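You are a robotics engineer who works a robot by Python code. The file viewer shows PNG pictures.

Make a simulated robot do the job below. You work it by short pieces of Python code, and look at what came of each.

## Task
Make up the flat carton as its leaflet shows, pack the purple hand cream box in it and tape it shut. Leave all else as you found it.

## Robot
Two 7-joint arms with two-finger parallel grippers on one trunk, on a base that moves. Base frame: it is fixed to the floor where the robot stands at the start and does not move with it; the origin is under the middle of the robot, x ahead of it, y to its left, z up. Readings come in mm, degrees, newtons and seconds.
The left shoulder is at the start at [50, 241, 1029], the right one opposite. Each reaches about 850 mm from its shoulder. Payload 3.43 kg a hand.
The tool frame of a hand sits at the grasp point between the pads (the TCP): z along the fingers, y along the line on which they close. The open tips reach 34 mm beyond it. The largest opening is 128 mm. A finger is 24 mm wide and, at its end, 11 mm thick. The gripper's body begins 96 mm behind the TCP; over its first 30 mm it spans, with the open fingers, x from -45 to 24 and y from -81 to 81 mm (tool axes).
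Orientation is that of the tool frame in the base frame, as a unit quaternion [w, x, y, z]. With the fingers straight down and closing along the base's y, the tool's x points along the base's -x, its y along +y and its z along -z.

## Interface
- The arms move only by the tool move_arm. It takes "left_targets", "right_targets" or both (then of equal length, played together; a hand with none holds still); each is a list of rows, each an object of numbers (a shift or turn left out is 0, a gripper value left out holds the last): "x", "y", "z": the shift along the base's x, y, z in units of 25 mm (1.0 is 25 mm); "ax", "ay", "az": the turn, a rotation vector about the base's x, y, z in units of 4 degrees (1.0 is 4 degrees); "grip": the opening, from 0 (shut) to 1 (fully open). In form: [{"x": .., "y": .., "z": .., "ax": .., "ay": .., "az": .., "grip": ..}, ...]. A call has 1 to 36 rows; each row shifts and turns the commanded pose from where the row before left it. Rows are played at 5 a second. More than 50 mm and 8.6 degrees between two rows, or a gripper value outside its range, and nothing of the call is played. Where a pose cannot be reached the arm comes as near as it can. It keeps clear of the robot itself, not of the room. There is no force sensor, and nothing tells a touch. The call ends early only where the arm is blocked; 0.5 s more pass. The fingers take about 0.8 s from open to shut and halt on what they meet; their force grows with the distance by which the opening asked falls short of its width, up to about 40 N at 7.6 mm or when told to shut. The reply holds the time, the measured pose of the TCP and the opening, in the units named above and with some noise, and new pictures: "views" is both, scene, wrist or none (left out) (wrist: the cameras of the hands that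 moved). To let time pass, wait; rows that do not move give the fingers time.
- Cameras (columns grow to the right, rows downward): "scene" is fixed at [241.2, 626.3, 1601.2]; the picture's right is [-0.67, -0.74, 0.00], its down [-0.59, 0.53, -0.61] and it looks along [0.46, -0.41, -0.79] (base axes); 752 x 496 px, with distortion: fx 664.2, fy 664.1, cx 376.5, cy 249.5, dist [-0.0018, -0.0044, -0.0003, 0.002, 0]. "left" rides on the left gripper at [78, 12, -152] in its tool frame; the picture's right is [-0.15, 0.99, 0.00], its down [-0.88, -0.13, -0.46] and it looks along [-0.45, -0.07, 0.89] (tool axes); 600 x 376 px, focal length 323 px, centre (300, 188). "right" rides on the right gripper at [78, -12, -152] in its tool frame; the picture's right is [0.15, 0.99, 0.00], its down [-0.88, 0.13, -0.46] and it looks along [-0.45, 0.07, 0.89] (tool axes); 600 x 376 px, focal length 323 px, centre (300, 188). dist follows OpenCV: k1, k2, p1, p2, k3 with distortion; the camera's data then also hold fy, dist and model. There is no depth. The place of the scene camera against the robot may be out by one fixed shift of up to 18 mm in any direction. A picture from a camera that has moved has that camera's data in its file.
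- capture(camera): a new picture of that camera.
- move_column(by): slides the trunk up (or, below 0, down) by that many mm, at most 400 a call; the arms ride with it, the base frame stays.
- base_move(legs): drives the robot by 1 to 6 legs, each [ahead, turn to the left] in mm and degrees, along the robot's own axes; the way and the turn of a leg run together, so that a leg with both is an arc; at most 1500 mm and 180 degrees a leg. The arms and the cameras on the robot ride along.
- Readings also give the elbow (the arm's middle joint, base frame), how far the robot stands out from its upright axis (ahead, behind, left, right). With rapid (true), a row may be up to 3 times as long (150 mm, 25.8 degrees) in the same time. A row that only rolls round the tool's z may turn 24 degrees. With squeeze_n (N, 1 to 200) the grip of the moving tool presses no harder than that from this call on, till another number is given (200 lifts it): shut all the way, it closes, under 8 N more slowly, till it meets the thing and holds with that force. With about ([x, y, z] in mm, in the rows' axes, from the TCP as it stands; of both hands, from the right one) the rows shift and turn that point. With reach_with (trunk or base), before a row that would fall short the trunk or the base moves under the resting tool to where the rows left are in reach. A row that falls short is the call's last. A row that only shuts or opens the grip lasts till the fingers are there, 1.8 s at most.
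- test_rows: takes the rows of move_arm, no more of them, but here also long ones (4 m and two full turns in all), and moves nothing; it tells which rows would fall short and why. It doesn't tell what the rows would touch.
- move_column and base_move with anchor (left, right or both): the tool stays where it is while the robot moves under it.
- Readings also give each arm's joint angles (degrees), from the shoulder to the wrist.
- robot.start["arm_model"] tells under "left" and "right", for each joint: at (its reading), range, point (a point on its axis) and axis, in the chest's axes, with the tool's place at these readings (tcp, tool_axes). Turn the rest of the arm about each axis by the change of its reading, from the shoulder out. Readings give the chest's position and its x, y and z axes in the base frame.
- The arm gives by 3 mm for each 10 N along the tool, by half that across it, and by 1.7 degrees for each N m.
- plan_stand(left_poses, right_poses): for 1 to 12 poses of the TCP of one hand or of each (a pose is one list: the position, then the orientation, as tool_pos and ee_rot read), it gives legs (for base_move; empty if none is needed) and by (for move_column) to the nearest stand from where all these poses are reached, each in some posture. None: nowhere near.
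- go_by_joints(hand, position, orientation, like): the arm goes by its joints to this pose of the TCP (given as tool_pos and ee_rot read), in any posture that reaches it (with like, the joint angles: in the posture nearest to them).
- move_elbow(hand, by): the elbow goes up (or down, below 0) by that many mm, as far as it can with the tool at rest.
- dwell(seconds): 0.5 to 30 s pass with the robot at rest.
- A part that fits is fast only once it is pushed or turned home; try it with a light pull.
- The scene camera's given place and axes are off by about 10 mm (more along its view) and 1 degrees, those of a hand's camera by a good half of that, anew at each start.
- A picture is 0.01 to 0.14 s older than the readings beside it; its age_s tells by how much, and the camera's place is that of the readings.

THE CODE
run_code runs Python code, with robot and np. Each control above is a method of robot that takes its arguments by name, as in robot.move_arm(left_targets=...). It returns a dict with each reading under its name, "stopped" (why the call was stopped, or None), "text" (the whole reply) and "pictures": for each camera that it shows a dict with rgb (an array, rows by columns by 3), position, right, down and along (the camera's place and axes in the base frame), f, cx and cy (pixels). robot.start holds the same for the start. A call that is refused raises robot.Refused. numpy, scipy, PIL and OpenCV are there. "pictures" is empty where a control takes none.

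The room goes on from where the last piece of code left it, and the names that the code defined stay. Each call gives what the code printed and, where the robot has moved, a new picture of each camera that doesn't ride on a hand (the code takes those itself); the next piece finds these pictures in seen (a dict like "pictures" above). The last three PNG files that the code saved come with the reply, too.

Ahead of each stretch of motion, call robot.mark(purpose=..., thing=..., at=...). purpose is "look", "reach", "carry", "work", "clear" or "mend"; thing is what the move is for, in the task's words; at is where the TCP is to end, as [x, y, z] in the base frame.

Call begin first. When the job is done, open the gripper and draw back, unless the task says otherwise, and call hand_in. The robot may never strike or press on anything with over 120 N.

Request:
begin()

```text
The code runs in /workdir/runs/start0.
time: 0.0
left_tool_pos: [286.8, 334.7, 987.5]
left_ee_rot: [0.0, 0.0, 1.0, 0.0]
left_finger_gap: 128.1
left_joint angles: [8.0, 117.5, 20.6, 124.5, -51.0, 95.9, -140.3]
left_elbow: [48.1, 515.2, 1178.6]
right_tool_pos: [372.0, -0.6, 944.1]
right_ee_rot: [0.0, 0.0, 1.0, 0.001]
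right_finger_gap: 128.0
right_joint angles: [96.7, 10.8, -69.3, 98.2, -79.7, 110.6, -89.6]
right_elbow: [354.7, -283.1, 1076.2]
trunk travel left (down, up): [-200.0, 201.0]
robot x, y, heading: [-0.1, -1.7, 0.0]
stands out: [423.0, 280.0, 587.0, 339.0]
chest position: [0.5, -0.4, 1029.1]
chest axes: [[1.0, 0.0, 0.0], [0.0, 1.0, 0.0], [0.0, 0.0, 1.0]]
at 0 s; pictures: scene
```

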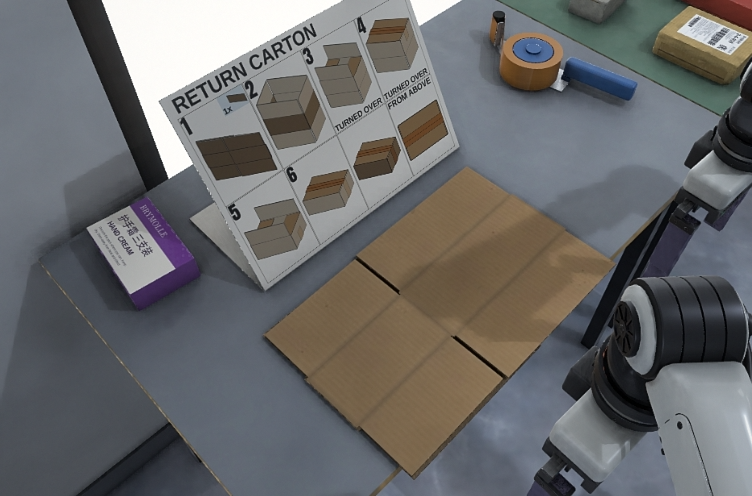

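```python
import numpy as np, cv2
from PIL import Image
print(robot.start.keys())
print(robot.start['text'])
print(robot.start['arm_model'])
P={}
for c in ['scene','left','right']:
    r=robot.capture(camera=c)
    P[c]=r['pictures'][c]
    print(c,{k:v for k,v in P[c].items() if k!='rgb'})
im=Image.fromarray(P['scene']['rgb'])
im.save('s0_raw.png')
im.crop((140,0,480,300)).resize((1360,1200),Image.LANCZOS).save('leaf.png')
Image.fromarray(P['left']['rgb']).resize((1200,752),Image.LANCZOS).save('l.png')
Image.fromarray(P['right']['rgb']).resize((1200,752),Image.LANCZOS).save('r.png')
```

```text
dict_keys(['stopped', 'text', 'time', 'left_tool_pos', 'left_ee_rot', 'left_finger_gap', 'left_joint angles', 'left_elbow', 'right_tool_pos', 'right_ee_rot', 'right_finger_gap', 'right_joint angles', 'right_elbow', 'trunk travel left (down, up)', 'robot x, y, heading', 'stands out', 'chest position', 'chest axes', 'pictures', 'arm_model'])
time: 0.0
left_tool_pos: [286.8, 334.7, 987.5]
left_ee_rot: [0.0, 0.0, 1.0, 0.0]
left_finger_gap: 128.1
left_joint angles: [8.0, 117.5, 20.6, 124.5, -51.0, 95.9, -140.3]
left_elbow: [48.1, 515.2, 1178.6]
right_tool_pos: [372.0, -0.6, 944.1]
right_ee_rot: [0.0, 0.0, 1.0, 0.001]
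right_finger_gap: 128.0
right_joint angles: [96.7, 10.8, -69.3, 98.2, -79.7, 110.6, -89.6]
right_elbow: [354.7, -283.1, 1076.2]
trunk travel left (down, up): [-200.0, 201.0]
robot x, y, heading: [-0.1, -1.7, 0.0]
stands out: [423.0, 280.0, 587.0, 339.0]
chest position: [0.5, -0.4, 1029.1]
chest axes: [[1.0, 0.0, 0.0], [0.0, 1.0, 0.0], [0.0, 0.0, 1.0]]
{'left': {'at': [8.01, 117.53, 20.58, 124.46, -51.0, 95.91, -140.27], 'range': [[-66.0, 170.0], [-23.0, 147.0], [-147.0, 147.0], [2.0, 144.0], [-164.0, 164.0], [-115.0, 115.0], [-172.0, 172.0]], 'point': [[50.0, 176.7, 0.0], [50.0, 241.1, 0.0], [44.0, 323.6, 42.6], [47.7, 512.8, 150.7], [130.1, 464.5, 173.1], [286.1, 334.9, 194.1], [286.1, 334.9, 139.1]], 'axis': [[0.0, -1.0, 0.0], [0.9902, 0.0, 0.1394], [0.0644, -0.8867, -0.4578], [0.4638, 0.4328, -0.7731], [-0.765, 0.6357, -0.103], [0.6391, 0.7691, 0.0], [0.0, 0.0, 1.0]], 'slides': [False, False, False, False, False, False, False], 'tcp': [286.1, 334.8, -41.9], 'tool_axes': [[-1.0, -0.0001, 0.0], [-0.0001, 1.0, 0.0], [0.0, 0.0, -1.0]]}, 'right': {'at': [96.73, 10.83, -69.32, 98.17, -79.74, 110.56, -89.57], 'range': [[-66.0, 170.0], [-23.0, 147.0], [-147.0, 147.0], [2.0, 144.0], [-164.0, 164.0], [-115.0, 115.0], [-172.0, 172.0]], 'point': [[50.0, -176.8, 0.0], [50.0, -241.2, 0.0], [140.7, -258.6, 10.7], [355.0, -281.0, 43.1], [374.1, -192.2, 80.2], [372.7, -1.2, 151.8], [372.7, -1.2, 96.8]], 'axis': [[0.0, -1.0, 0.0], [0.1172, 0.0, -0.9931], [0.9754, -0.1878, 0.1151], [-0.1755, -0.3469, 0.9213], [-0.0069, 0.9363, 0.3512], [-1.0, -0.0073, 0.0], [0.0, 0.0, -1.0]], 'slides': [False, False, False, False, False, False, False], 'tcp': [372.7, -1.2, -84.2], 'tool_axes': [[-1.0, 0.0002, 0.0], [0.0002, 1.0, 0.0], [0.0, 0.0, -1.0]]}}
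scene {'position': array([ 241.2,  626.3, 1601.2]), 'right': array([-0.6684, -0.7438,  0.    ]), 'down': array([-0.5878,  0.5282, -0.6128]), 'along': array([ 0.4558, -0.4096, -0.7902]), 'f': 664.2, 'cx': 376.5, 'cy': 249.5, 'fy': 664.1, 'dist': array([-0.0018, -0.0044, -0.0003,  0.002 ,  0.    ]), 'model': 'radial', 'age_s': 0.12}
left {'position': array([ 208.1,  345.9, 1139.8]), 'right': array([ 1.472e-01,  9.891e-01, -5.000e-04]), 'down': array([ 0.8805, -0.1308,  0.4557]), 'along': array([ 0.4507, -0.0676, -0.8901]), 'f': 323.4, 'cx': 300.0, 'cy': 188.0, 'age_s': 0.05}
right {'position': array([ 294.3,  -13.3, 1097.7]), 'right': array([-1.471e-01,  9.892e-01, -6.000e-04]), 'down': array([0.8803, 0.1311, 0.456 ]), 'along': array([ 0.4511,  0.0666, -0.89  ]), 'f': 323.4, 'cx': 300.0, 'cy': 188.0, 'age_s': 0.027}
at 0 s; pictures: leaf.png, l.png, r.png
```

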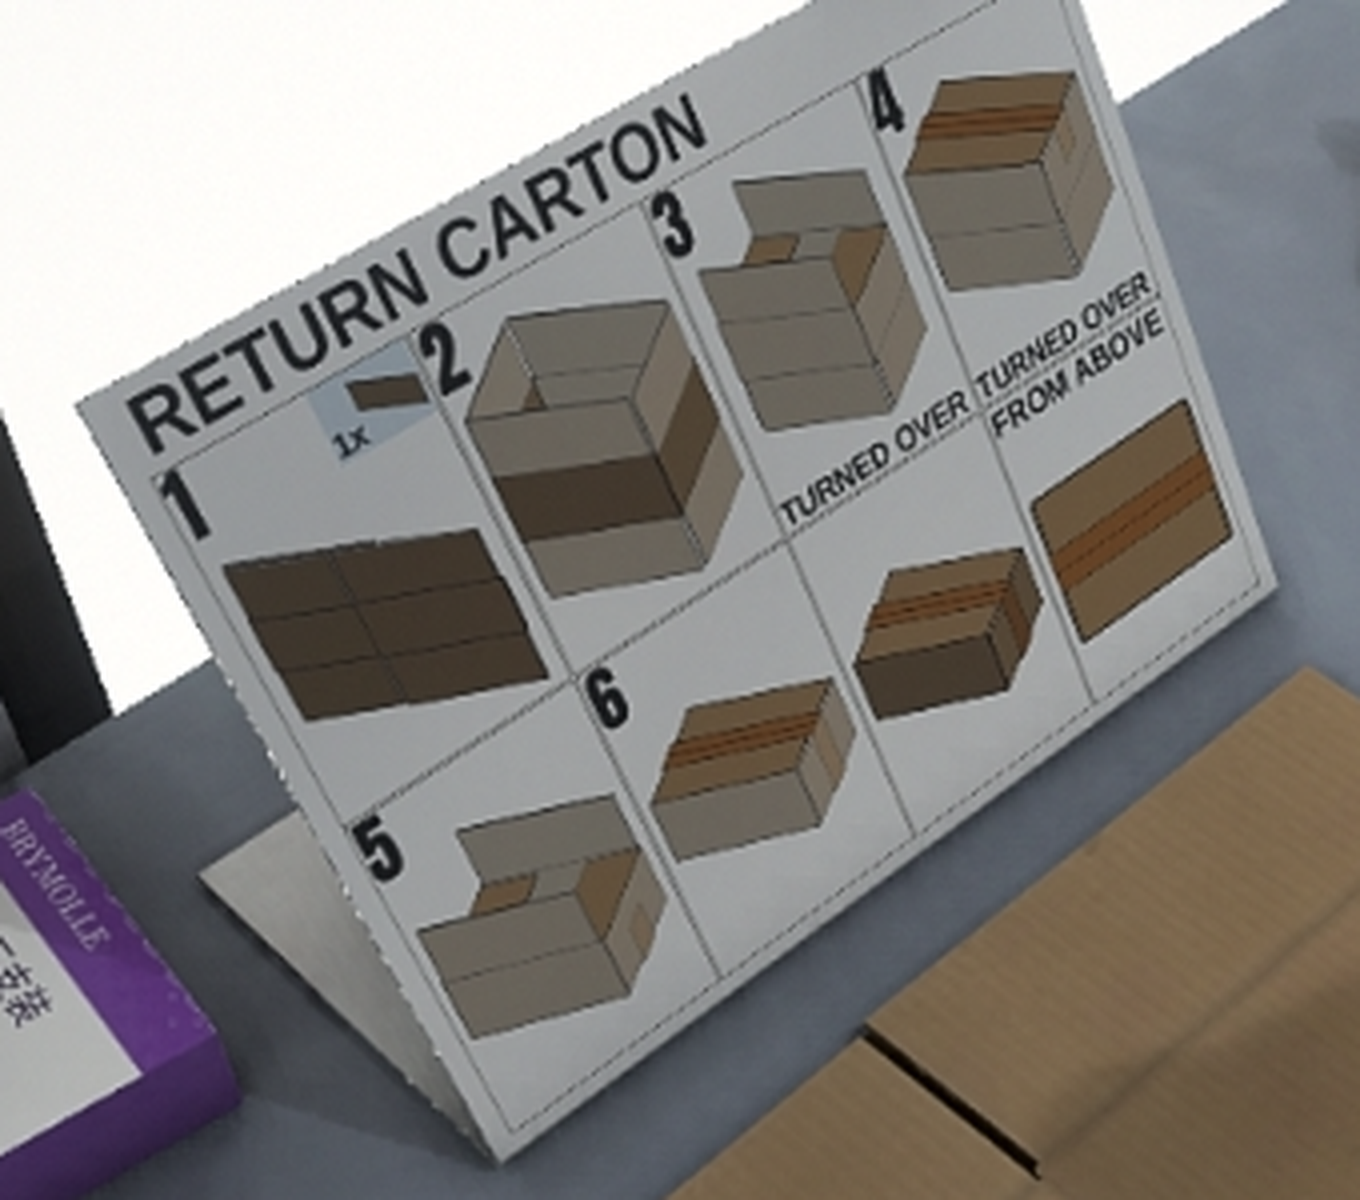

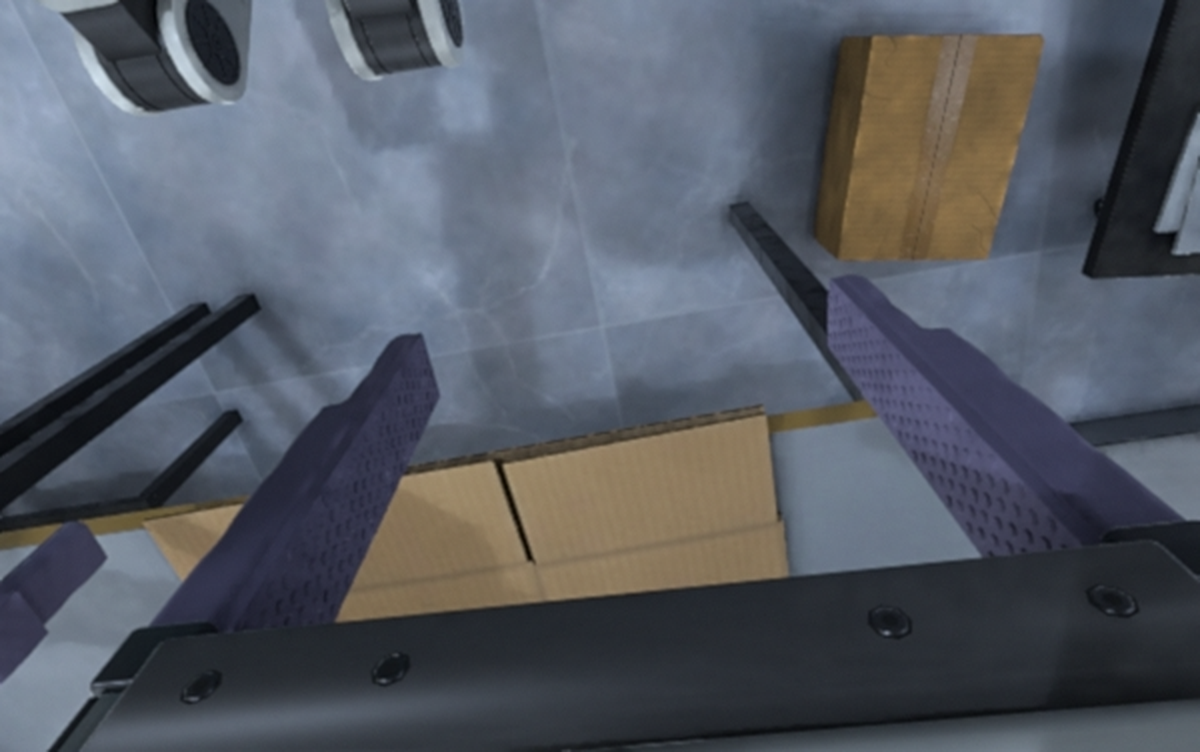

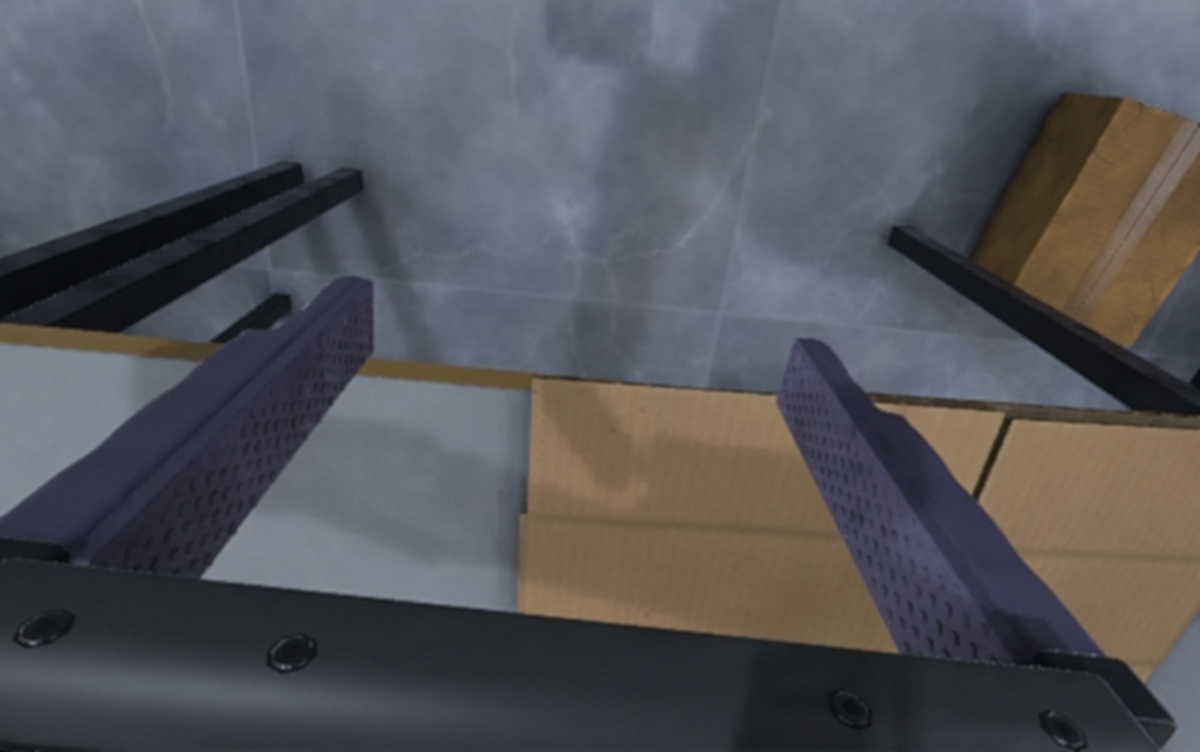

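```python
def avg(c,n=8):
    a=[];
    for i in range(n):
        p=robot.capture(camera=c)['pictures'][c]; a.append(p['rgb'].astype(float))
    p=dict(p); p['rgb']=np.clip(np.mean(a,0),0,255).astype(np.uint8); return p
S0=avg('scene',16); L0=avg('left',6); R0=avg('right',6)
def crop(p,box,s,name,gain=1.0,grid=0):
    im=Image.fromarray(np.clip(p['rgb']*gain,0,255).astype(np.uint8)).crop(box)
    im=im.resize((int(im.width*s),int(im.height*s)),Image.BICUBIC)
    if grid:
        a=np.array(im)
        for x in range((box[0]//grid+1)*grid,box[2],grid):
            X=int((x+.5-box[0])*s); cv2.line(a,(X,0),(X,8),(255,255,0),1); cv2.putText(a,str(x),(X-12,22),0,0.4,(255,255,0),1)
            for y in range((box[1]//grid+1)*grid,box[3],grid):
                Y=int((y+.5-box[1])*s); cv2.circle(a,(X,Y),1,(255,255,0),-1)
        for y in range((box[1]//grid+1)*grid,box[3],grid):
            Y=int((y+.5-box[1])*s); cv2.line(a,(0,Y),(8,Y),(255,255,0),1); cv2.putText(a,str(y),(10,Y+4),0,0.4,(255,255,0),1)
        im=Image.fromarray(a)
    im.save(name)
crop(S0,(470,0,660,120),7,'a.png',1.3,20)
crop(S0,(240,150,630,490),3.4,'b.png',1.3,20)
# rectified leaflet
src=np.float32([[159,101],[410,-25],[459,147],[265,291]]); dst=np.float32([[0,0],[1400,0],[1400,1000],[0,1000]])
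H=cv2.getPerspectiveTransform(src,dst)
Image.fromarray(np.clip(cv2.warpPerspective(S0['rgb'],H,(1400,1000),flags=cv2.INTER_CUBIC)*1.5,0,255).astype(np.uint8)).save('c.png')
print(robot.capture(camera='scene')['time'])
```

```text
Traceback (most recent call last):
  File "code2", line 27, in <module>
    print(robot.capture(camera='scene')['time'])
          ~~~~~~~~~~~~~~~~~~~~~~~~~~~~~^^^^^^^^
KeyError: 'time'
at 0 s; pictures: a.png, b.png, c.png
```

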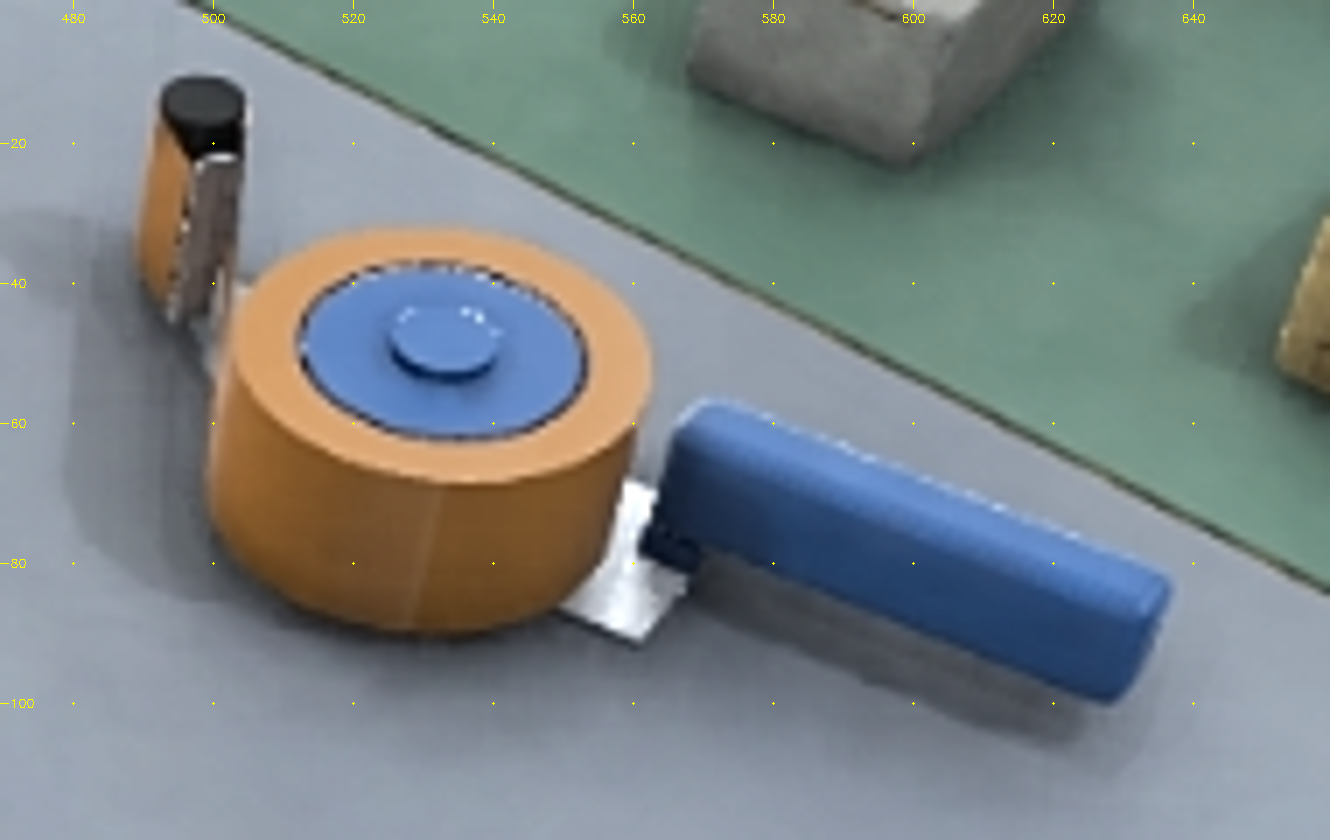

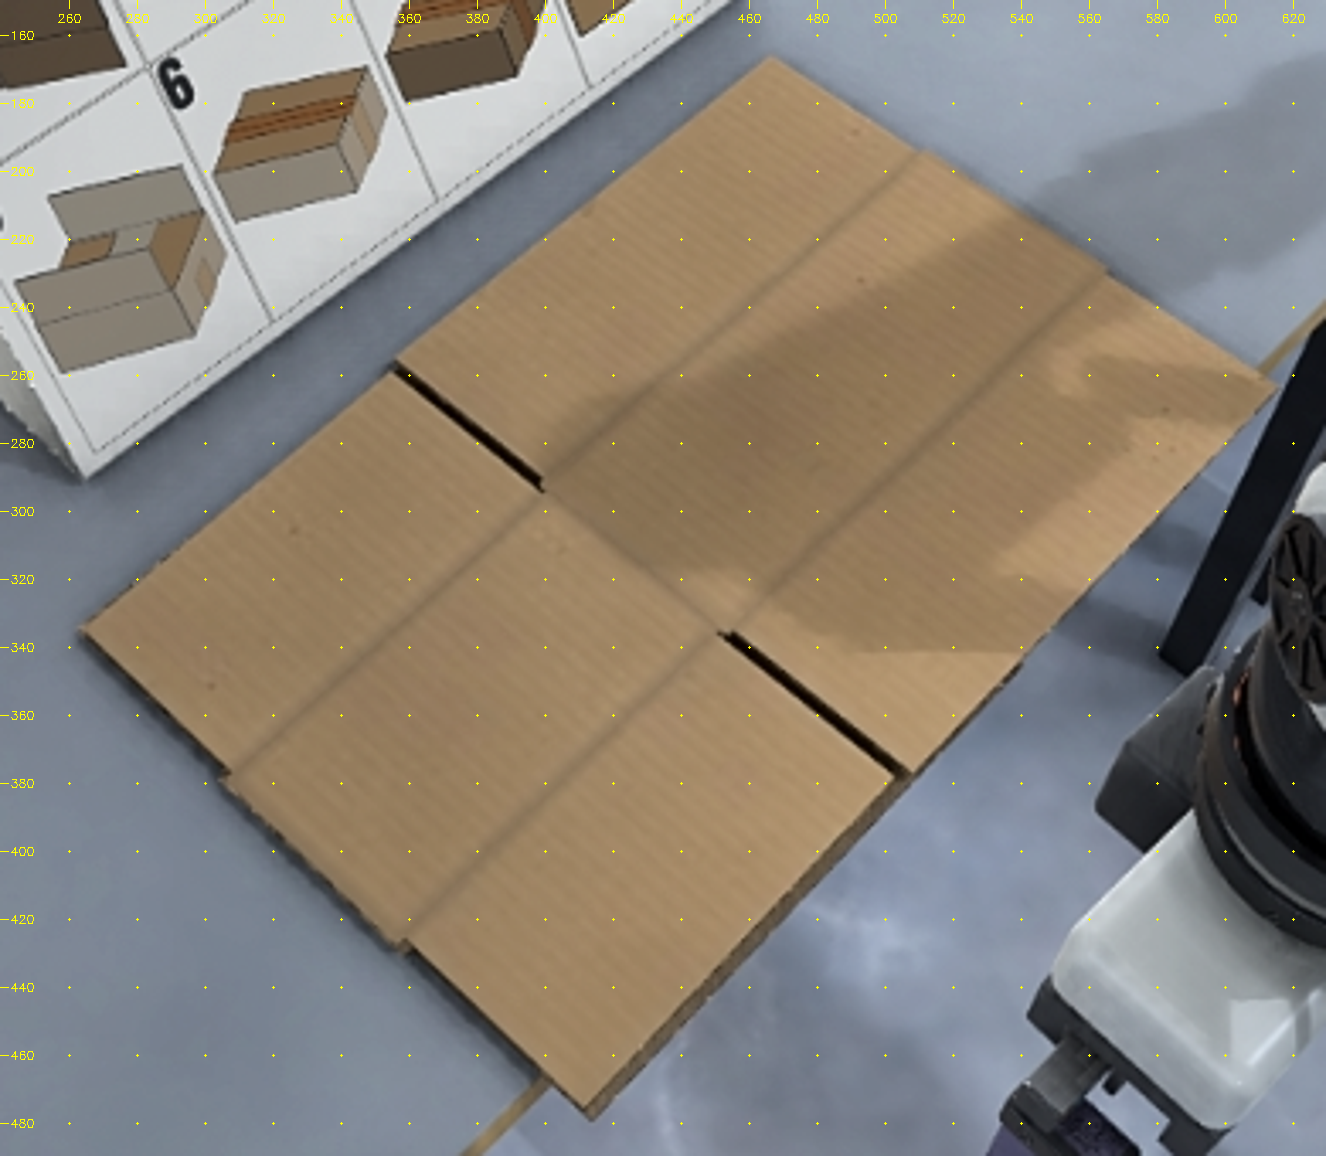

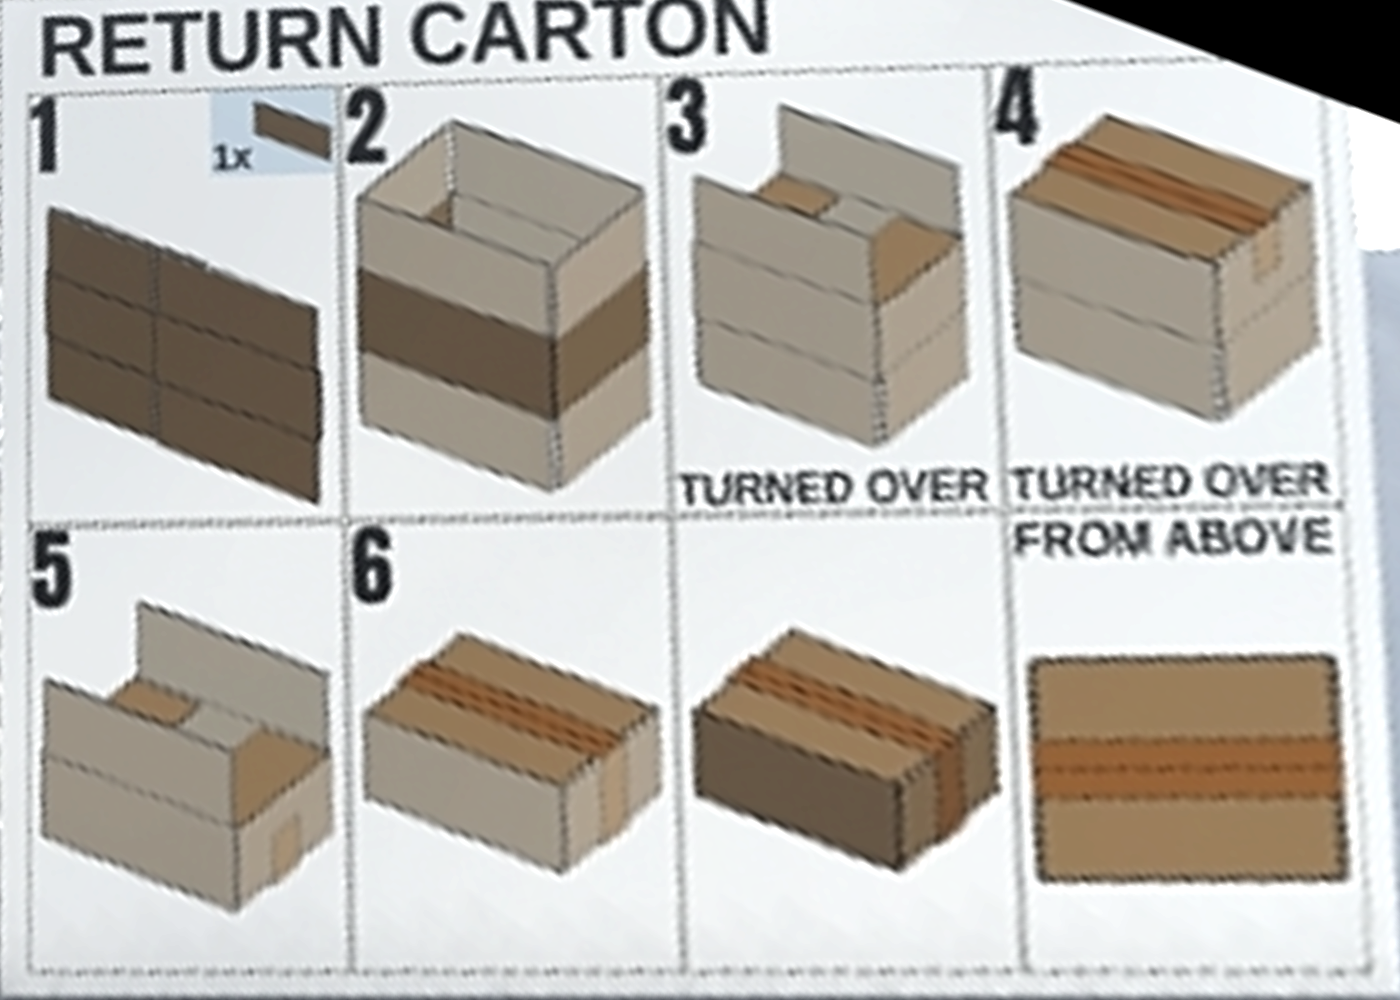

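```python
from scipy.spatial.transform import Rotation as Rot
def ray(p,u,v):
    x=(u-p['cx'])/p['f']; y=(v-p['cy'])/p.get('fy',p['f'])
    if 'dist' in p:
        K=np.array([[p['f'],0,p['cx']],[0,p['fy'],p['cy']],[0,0,1]])
        x,y=cv2.undistortPoints(np.array([[[u,v]]],float),K,np.array(p['dist']))[0,0]
    d=x*np.array(p['right'])+y*np.array(p['down'])+np.array(p['along']); return np.array(p['position'],float),d/np.linalg.norm(d)
def onz(p,u,v,z):
    o,d=ray(p,u,v); return o+d*(z-o[2])/d[2]
def tri(obs):
    A=np.zeros((3,3));b=np.zeros(3);R=[]
    for p,u,v in obs:
        o,d=ray(p,u,v);M=np.eye(3)-np.outer(d,d);A+=M;b+=M@o;R.append((o,M))
    X=np.linalg.solve(A,b); return X,[round(float(np.linalg.norm(M@(X-o))),1) for o,M in R]
def proj(p,X):
    X=np.atleast_2d(X)-p['position']; c=np.c_[X@p['right'],X@p['down'],X@p['along']]
    if 'dist' in p:
        K=np.array([[p['f'],0,p['cx']],[0,p['fy'],p['cy']],[0,0,1]])
        return cv2.projectPoints(c,np.zeros(3),np.zeros(3),K,np.array(p['dist']))[0][:,0]
    return np.c_[c[:,0]/c[:,2]*p['f']+p['cx'],c[:,1]/c[:,2]*p['f']+p['cy']]
np.set_printoptions(precision=1,suppress=True,linewidth=160)
print('A',tri([(S0,413,474.5),(L0,382.3,206.5)]))
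print('B',tri([(S0,615,263.5),(L0,71.5,260.7),(R0,266,189.3)]),tri([(L0,71.5,260.7),(R0,266,189.3)]))
print('slot',tri([(S0,504,377.5),(L0,250.3,230.5),(R0,503.5,209)]),tri([(L0,250.3,230.5),(R0,503.5,209)]))
print('slot in',tri([(S0,452,335.5),(L0,265,280.5)]))
print('fold r',tri([(S0,565.5,229),(R0,260,257)]))
print('fold l',tri([(S0,358,427),(L0,391,260)]))
crop(L0,(50,170,450,320),3.4,'a.png',1.2,20)
crop(R0,(220,160,600,350),3.5,'b.png',1.2,20)
crop(S0,(0,100,300,496),3,'c.png',1.3,20)
```

```text
A (array([414.4, 412.4, 810.9]), [1.4, 1.4])
B (array([451.1, -25.5, 793.1]), [15.0, 15.2, 3.9]) (array([465.1, -27.1, 771.4]), [1.8, 1.8])
slot (array([436.2, 235.5, 794. ]), [10.0, 11.3, 5.5]) (array([445.9, 243.2, 780. ]), [1.7, 1.7])
slot in (array([515. , 245.6, 806.8]), [7.8, 7.8])
fold r (array([530.5, -23.5, 813.8]), [0.7, 0.7])
fold l (array([504.4, 421.6, 803.4]), [2.9, 2.9])
at 0 s; pictures: a.png, b.png, c.png
```

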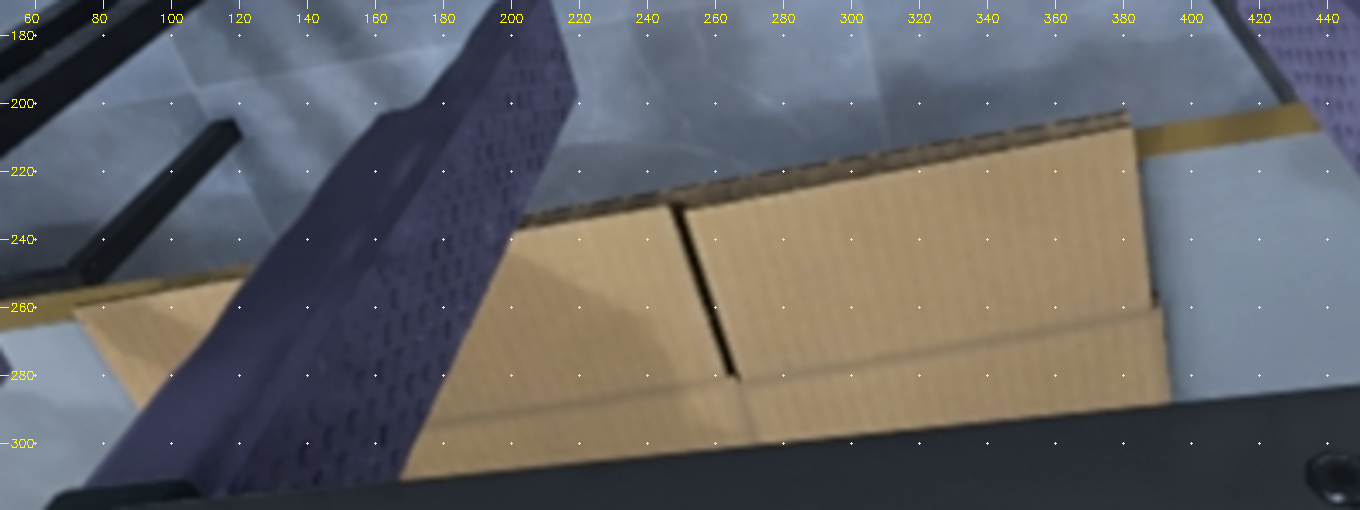

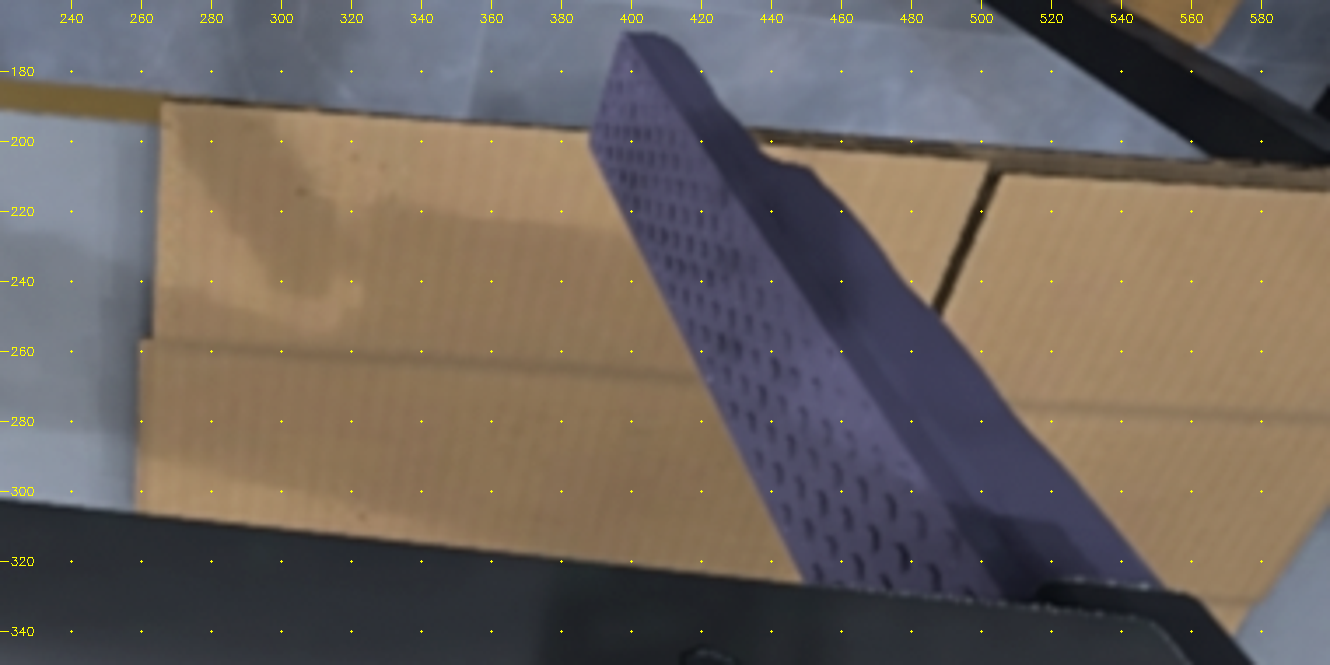

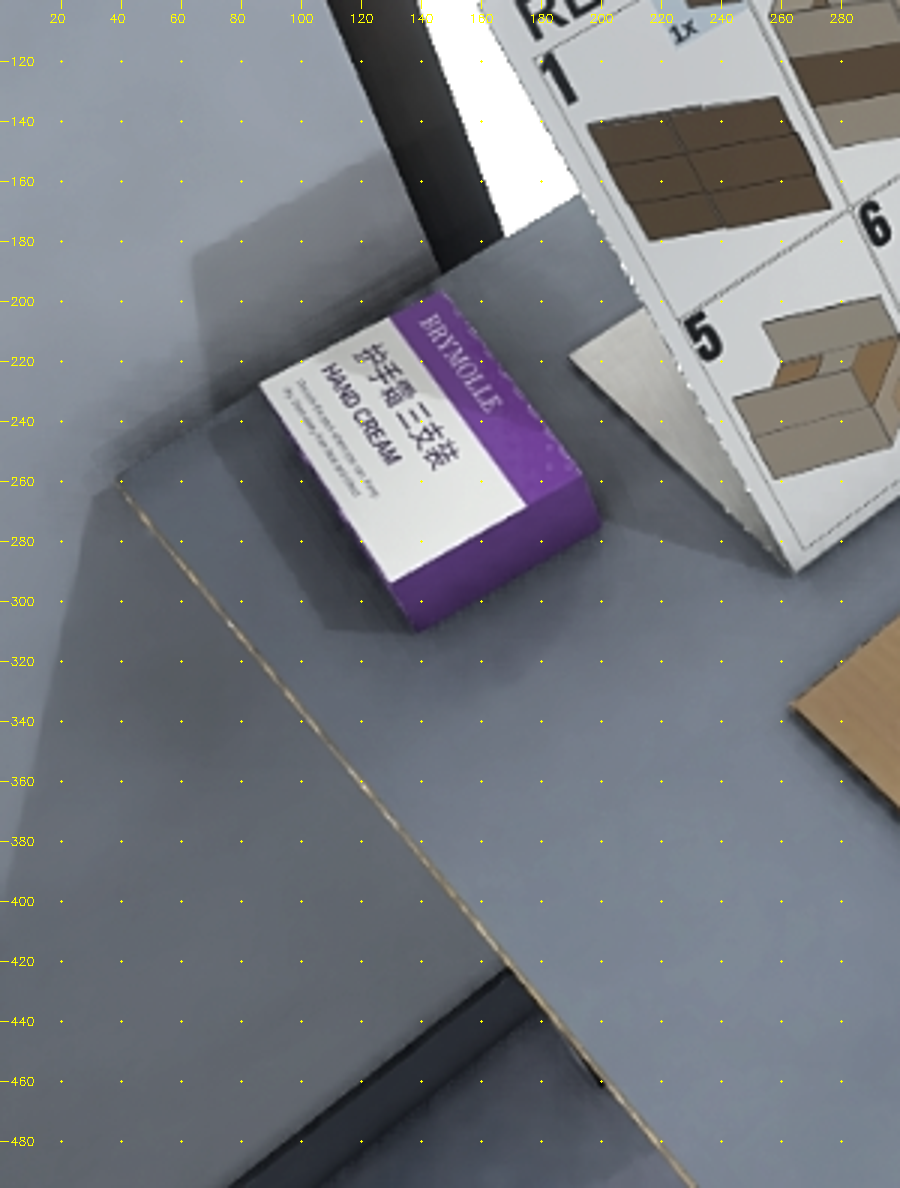

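```python
def q2R(q): return Rot.from_quat([q[1],q[2],q[3],q[0]]).as_matrix()
def R2q(R):
    x,y,z,w=Rot.from_matrix(R).as_quat(); return [w,x,y,z]
ST=dict(robot.start)
def pose(h,st=None):
    st=st or ST; return np.array(st[h+'_tool_pos'],float),q2R(st[h+'_ee_rot'])
def tips(h,st=None):
    st=st or ST
    p,R=pose(h,st); g=st[h+'_finger_gap']/2
    return np.array([p+R@[sx*12,sy*g,34] for sx in(-1,1) for sy in(-1,1)])
def mark_pts(p,box,s,name,pts,gain=1.3,grid=20):
    crop(p,box,s,name,gain,grid); a=np.array(Image.open(name))
    for u,v in proj(p,pts): cv2.circle(a,(int((u+.5-box[0])*s),int((v+.5-box[1])*s)),3,(255,0,0),-1)
    Image.fromarray(a).save(name)
print(proj(S0,tips('right')),proj(S0,tips('left')))
print(proj(L0,tips('left')),proj(L0,tips('right')),proj(R0,tips('right')))
mark_pts(S0,(590,130,752,330),5,'a.png',tips('right'),1.8)
mark_pts(L0,(0,100,500,376),2.6,'b.png',np.r_[tips('right'),tips('left')])
mark_pts(R0,(100,100,500,300),3.2,'c.png',np.r_[tips('right'),tips('left')])
for z in (780,790,800):
    print(z)
    for n,(u,v) in dict(A=(413,474.5),B=(615,263.5),C=(466,166),D=(263,335),sn=(504,377.5),sni=(452,335.5),sfi=(399,293),sf=(356,258),fl1=(358,428),fl2=(304,379),fr1=(565.5,229),fr2=(512,193)).items(): print(n,onz(S0,u,v,z),end=' ')
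    print()
```

```text
[[687.9 230.7]
 [632.  282.8]
 [703.9 241.1]
 [648.3 294.5]] [[596.5 419.8]
 [514.3 505. ]
 [615.9 436.4]
 [534.  524.6]]
[[206.9 195.3]
 [404.6 169. ]
 [196.2 161.7]
 [404.6 132.4]] [[ -94.3  295.8]
 [  29.3  281.2]
 [-112.3  276.9]
 [  15.4  261.2]] [[199.  166.8]
 [395.7 193.4]
 [199.2 130.3]
 [406.5 159.8]]
780
A [422.2 403.  780. ] B [449.6 -53.7 780. ] C [747.5 -37.  780. ] D [708.3 423.9 780. ] sn [435.1 219.  780. ] sni [528.1 224.3 780. ] sfi [631.5 230.5 780. ] sf [723.7 235.4 780. ] fl1 [513.3 414.1 780. ] fl2 [615. 423. 780.] fr1 [543.6 -52.1 780. ] fr2 [652.4 -48.  780. ] 
790
A [420.  405.8 790. ] B [447.1 -45.4 790. ] C [741.3 -29.  790. ] D [702.7 426.3 790. ] sn [432.7 224.  790. ] sni [524.6 229.2 790. ] sfi [626.8 235.3 790. ] sf [717.8 240.2 790. ] fl1 [510.  416.7 790. ] fl2 [610.5 425.5 790. ] fr1 [539.9 -43.8 790. ] fr2 [647.4 -39.8 790. ] 
800
A [417.8 408.5 800. ] B [444.5 -37.2 800. ] C [735.1 -20.9 800. ] D [697.  428.8 800. ] sn [430.3 229.  800. ] sni [521.1 234.1 800. ] sfi [622.  240.2 800. ] sf [712.  244.9 800. ] fl1 [506.7 419.3 800. ] fl2 [605.9 428.  800. ] fr1 [536.2 -35.6 800. ] fr2 [642.4 -31.5 800. ]
at 0 s; pictures: a.png, b.png, c.png
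```

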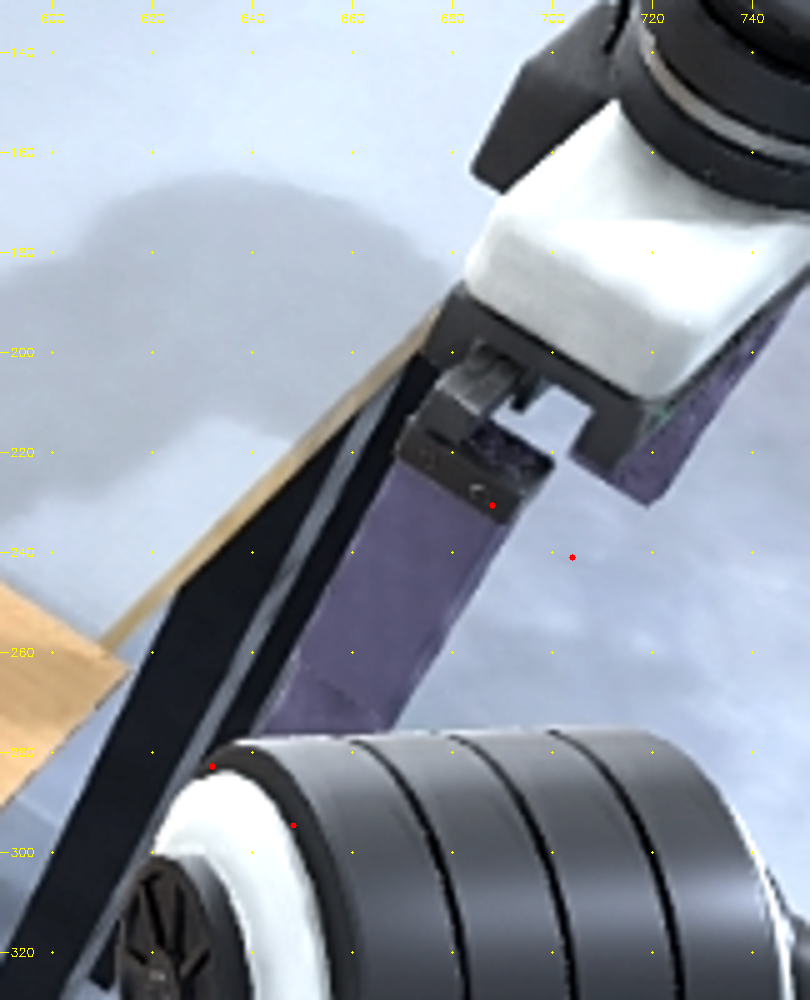

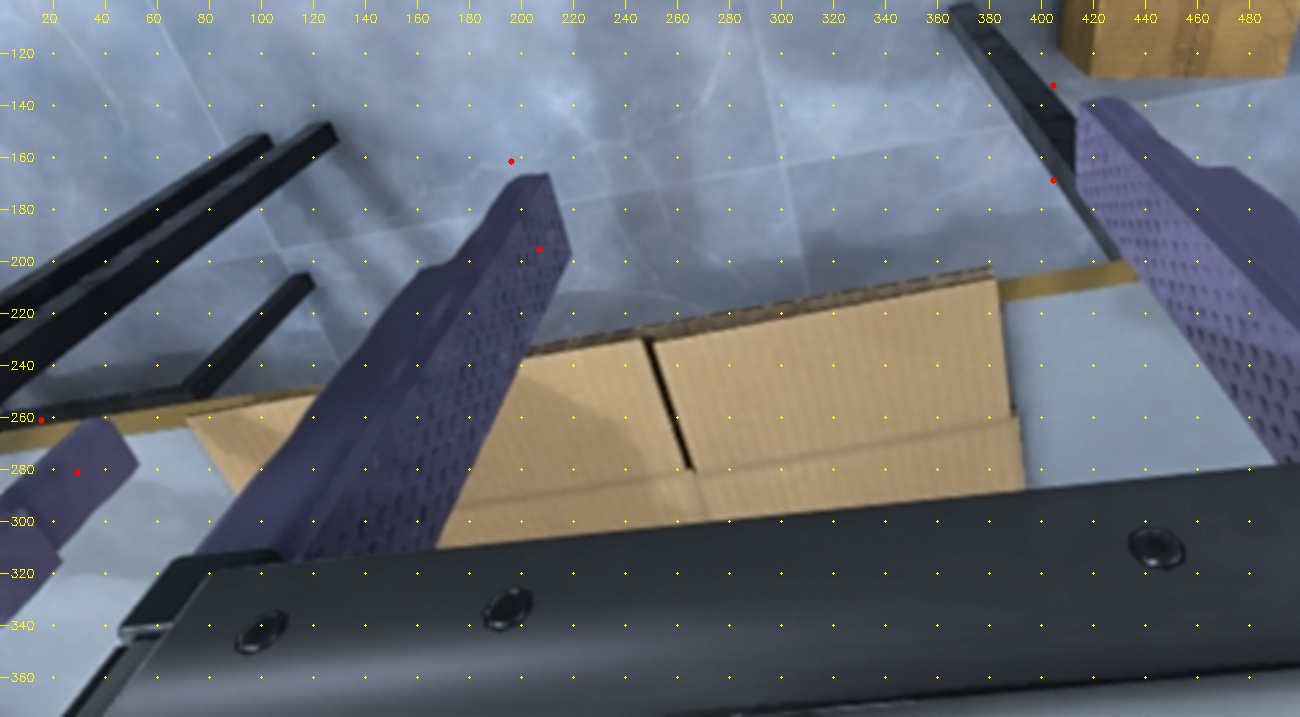

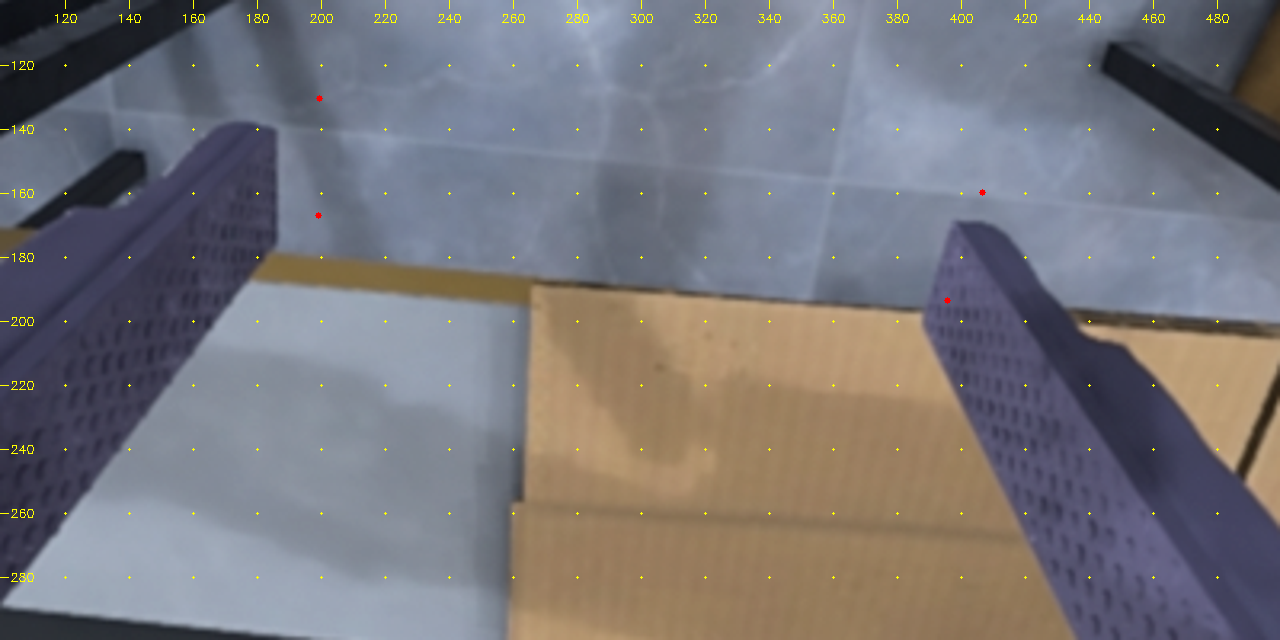

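```python
crop(L0,(0,80,300,300),4.5,'a.png',1.5,20)
crop(L0,(280,0,600,220),4.2,'b.png',1.5,20)
crop(R0,(100,20,600,220),2.8,'c.png',1.5,20)
```

```text
at 0 s; pictures: a.png, b.png, c.png
```

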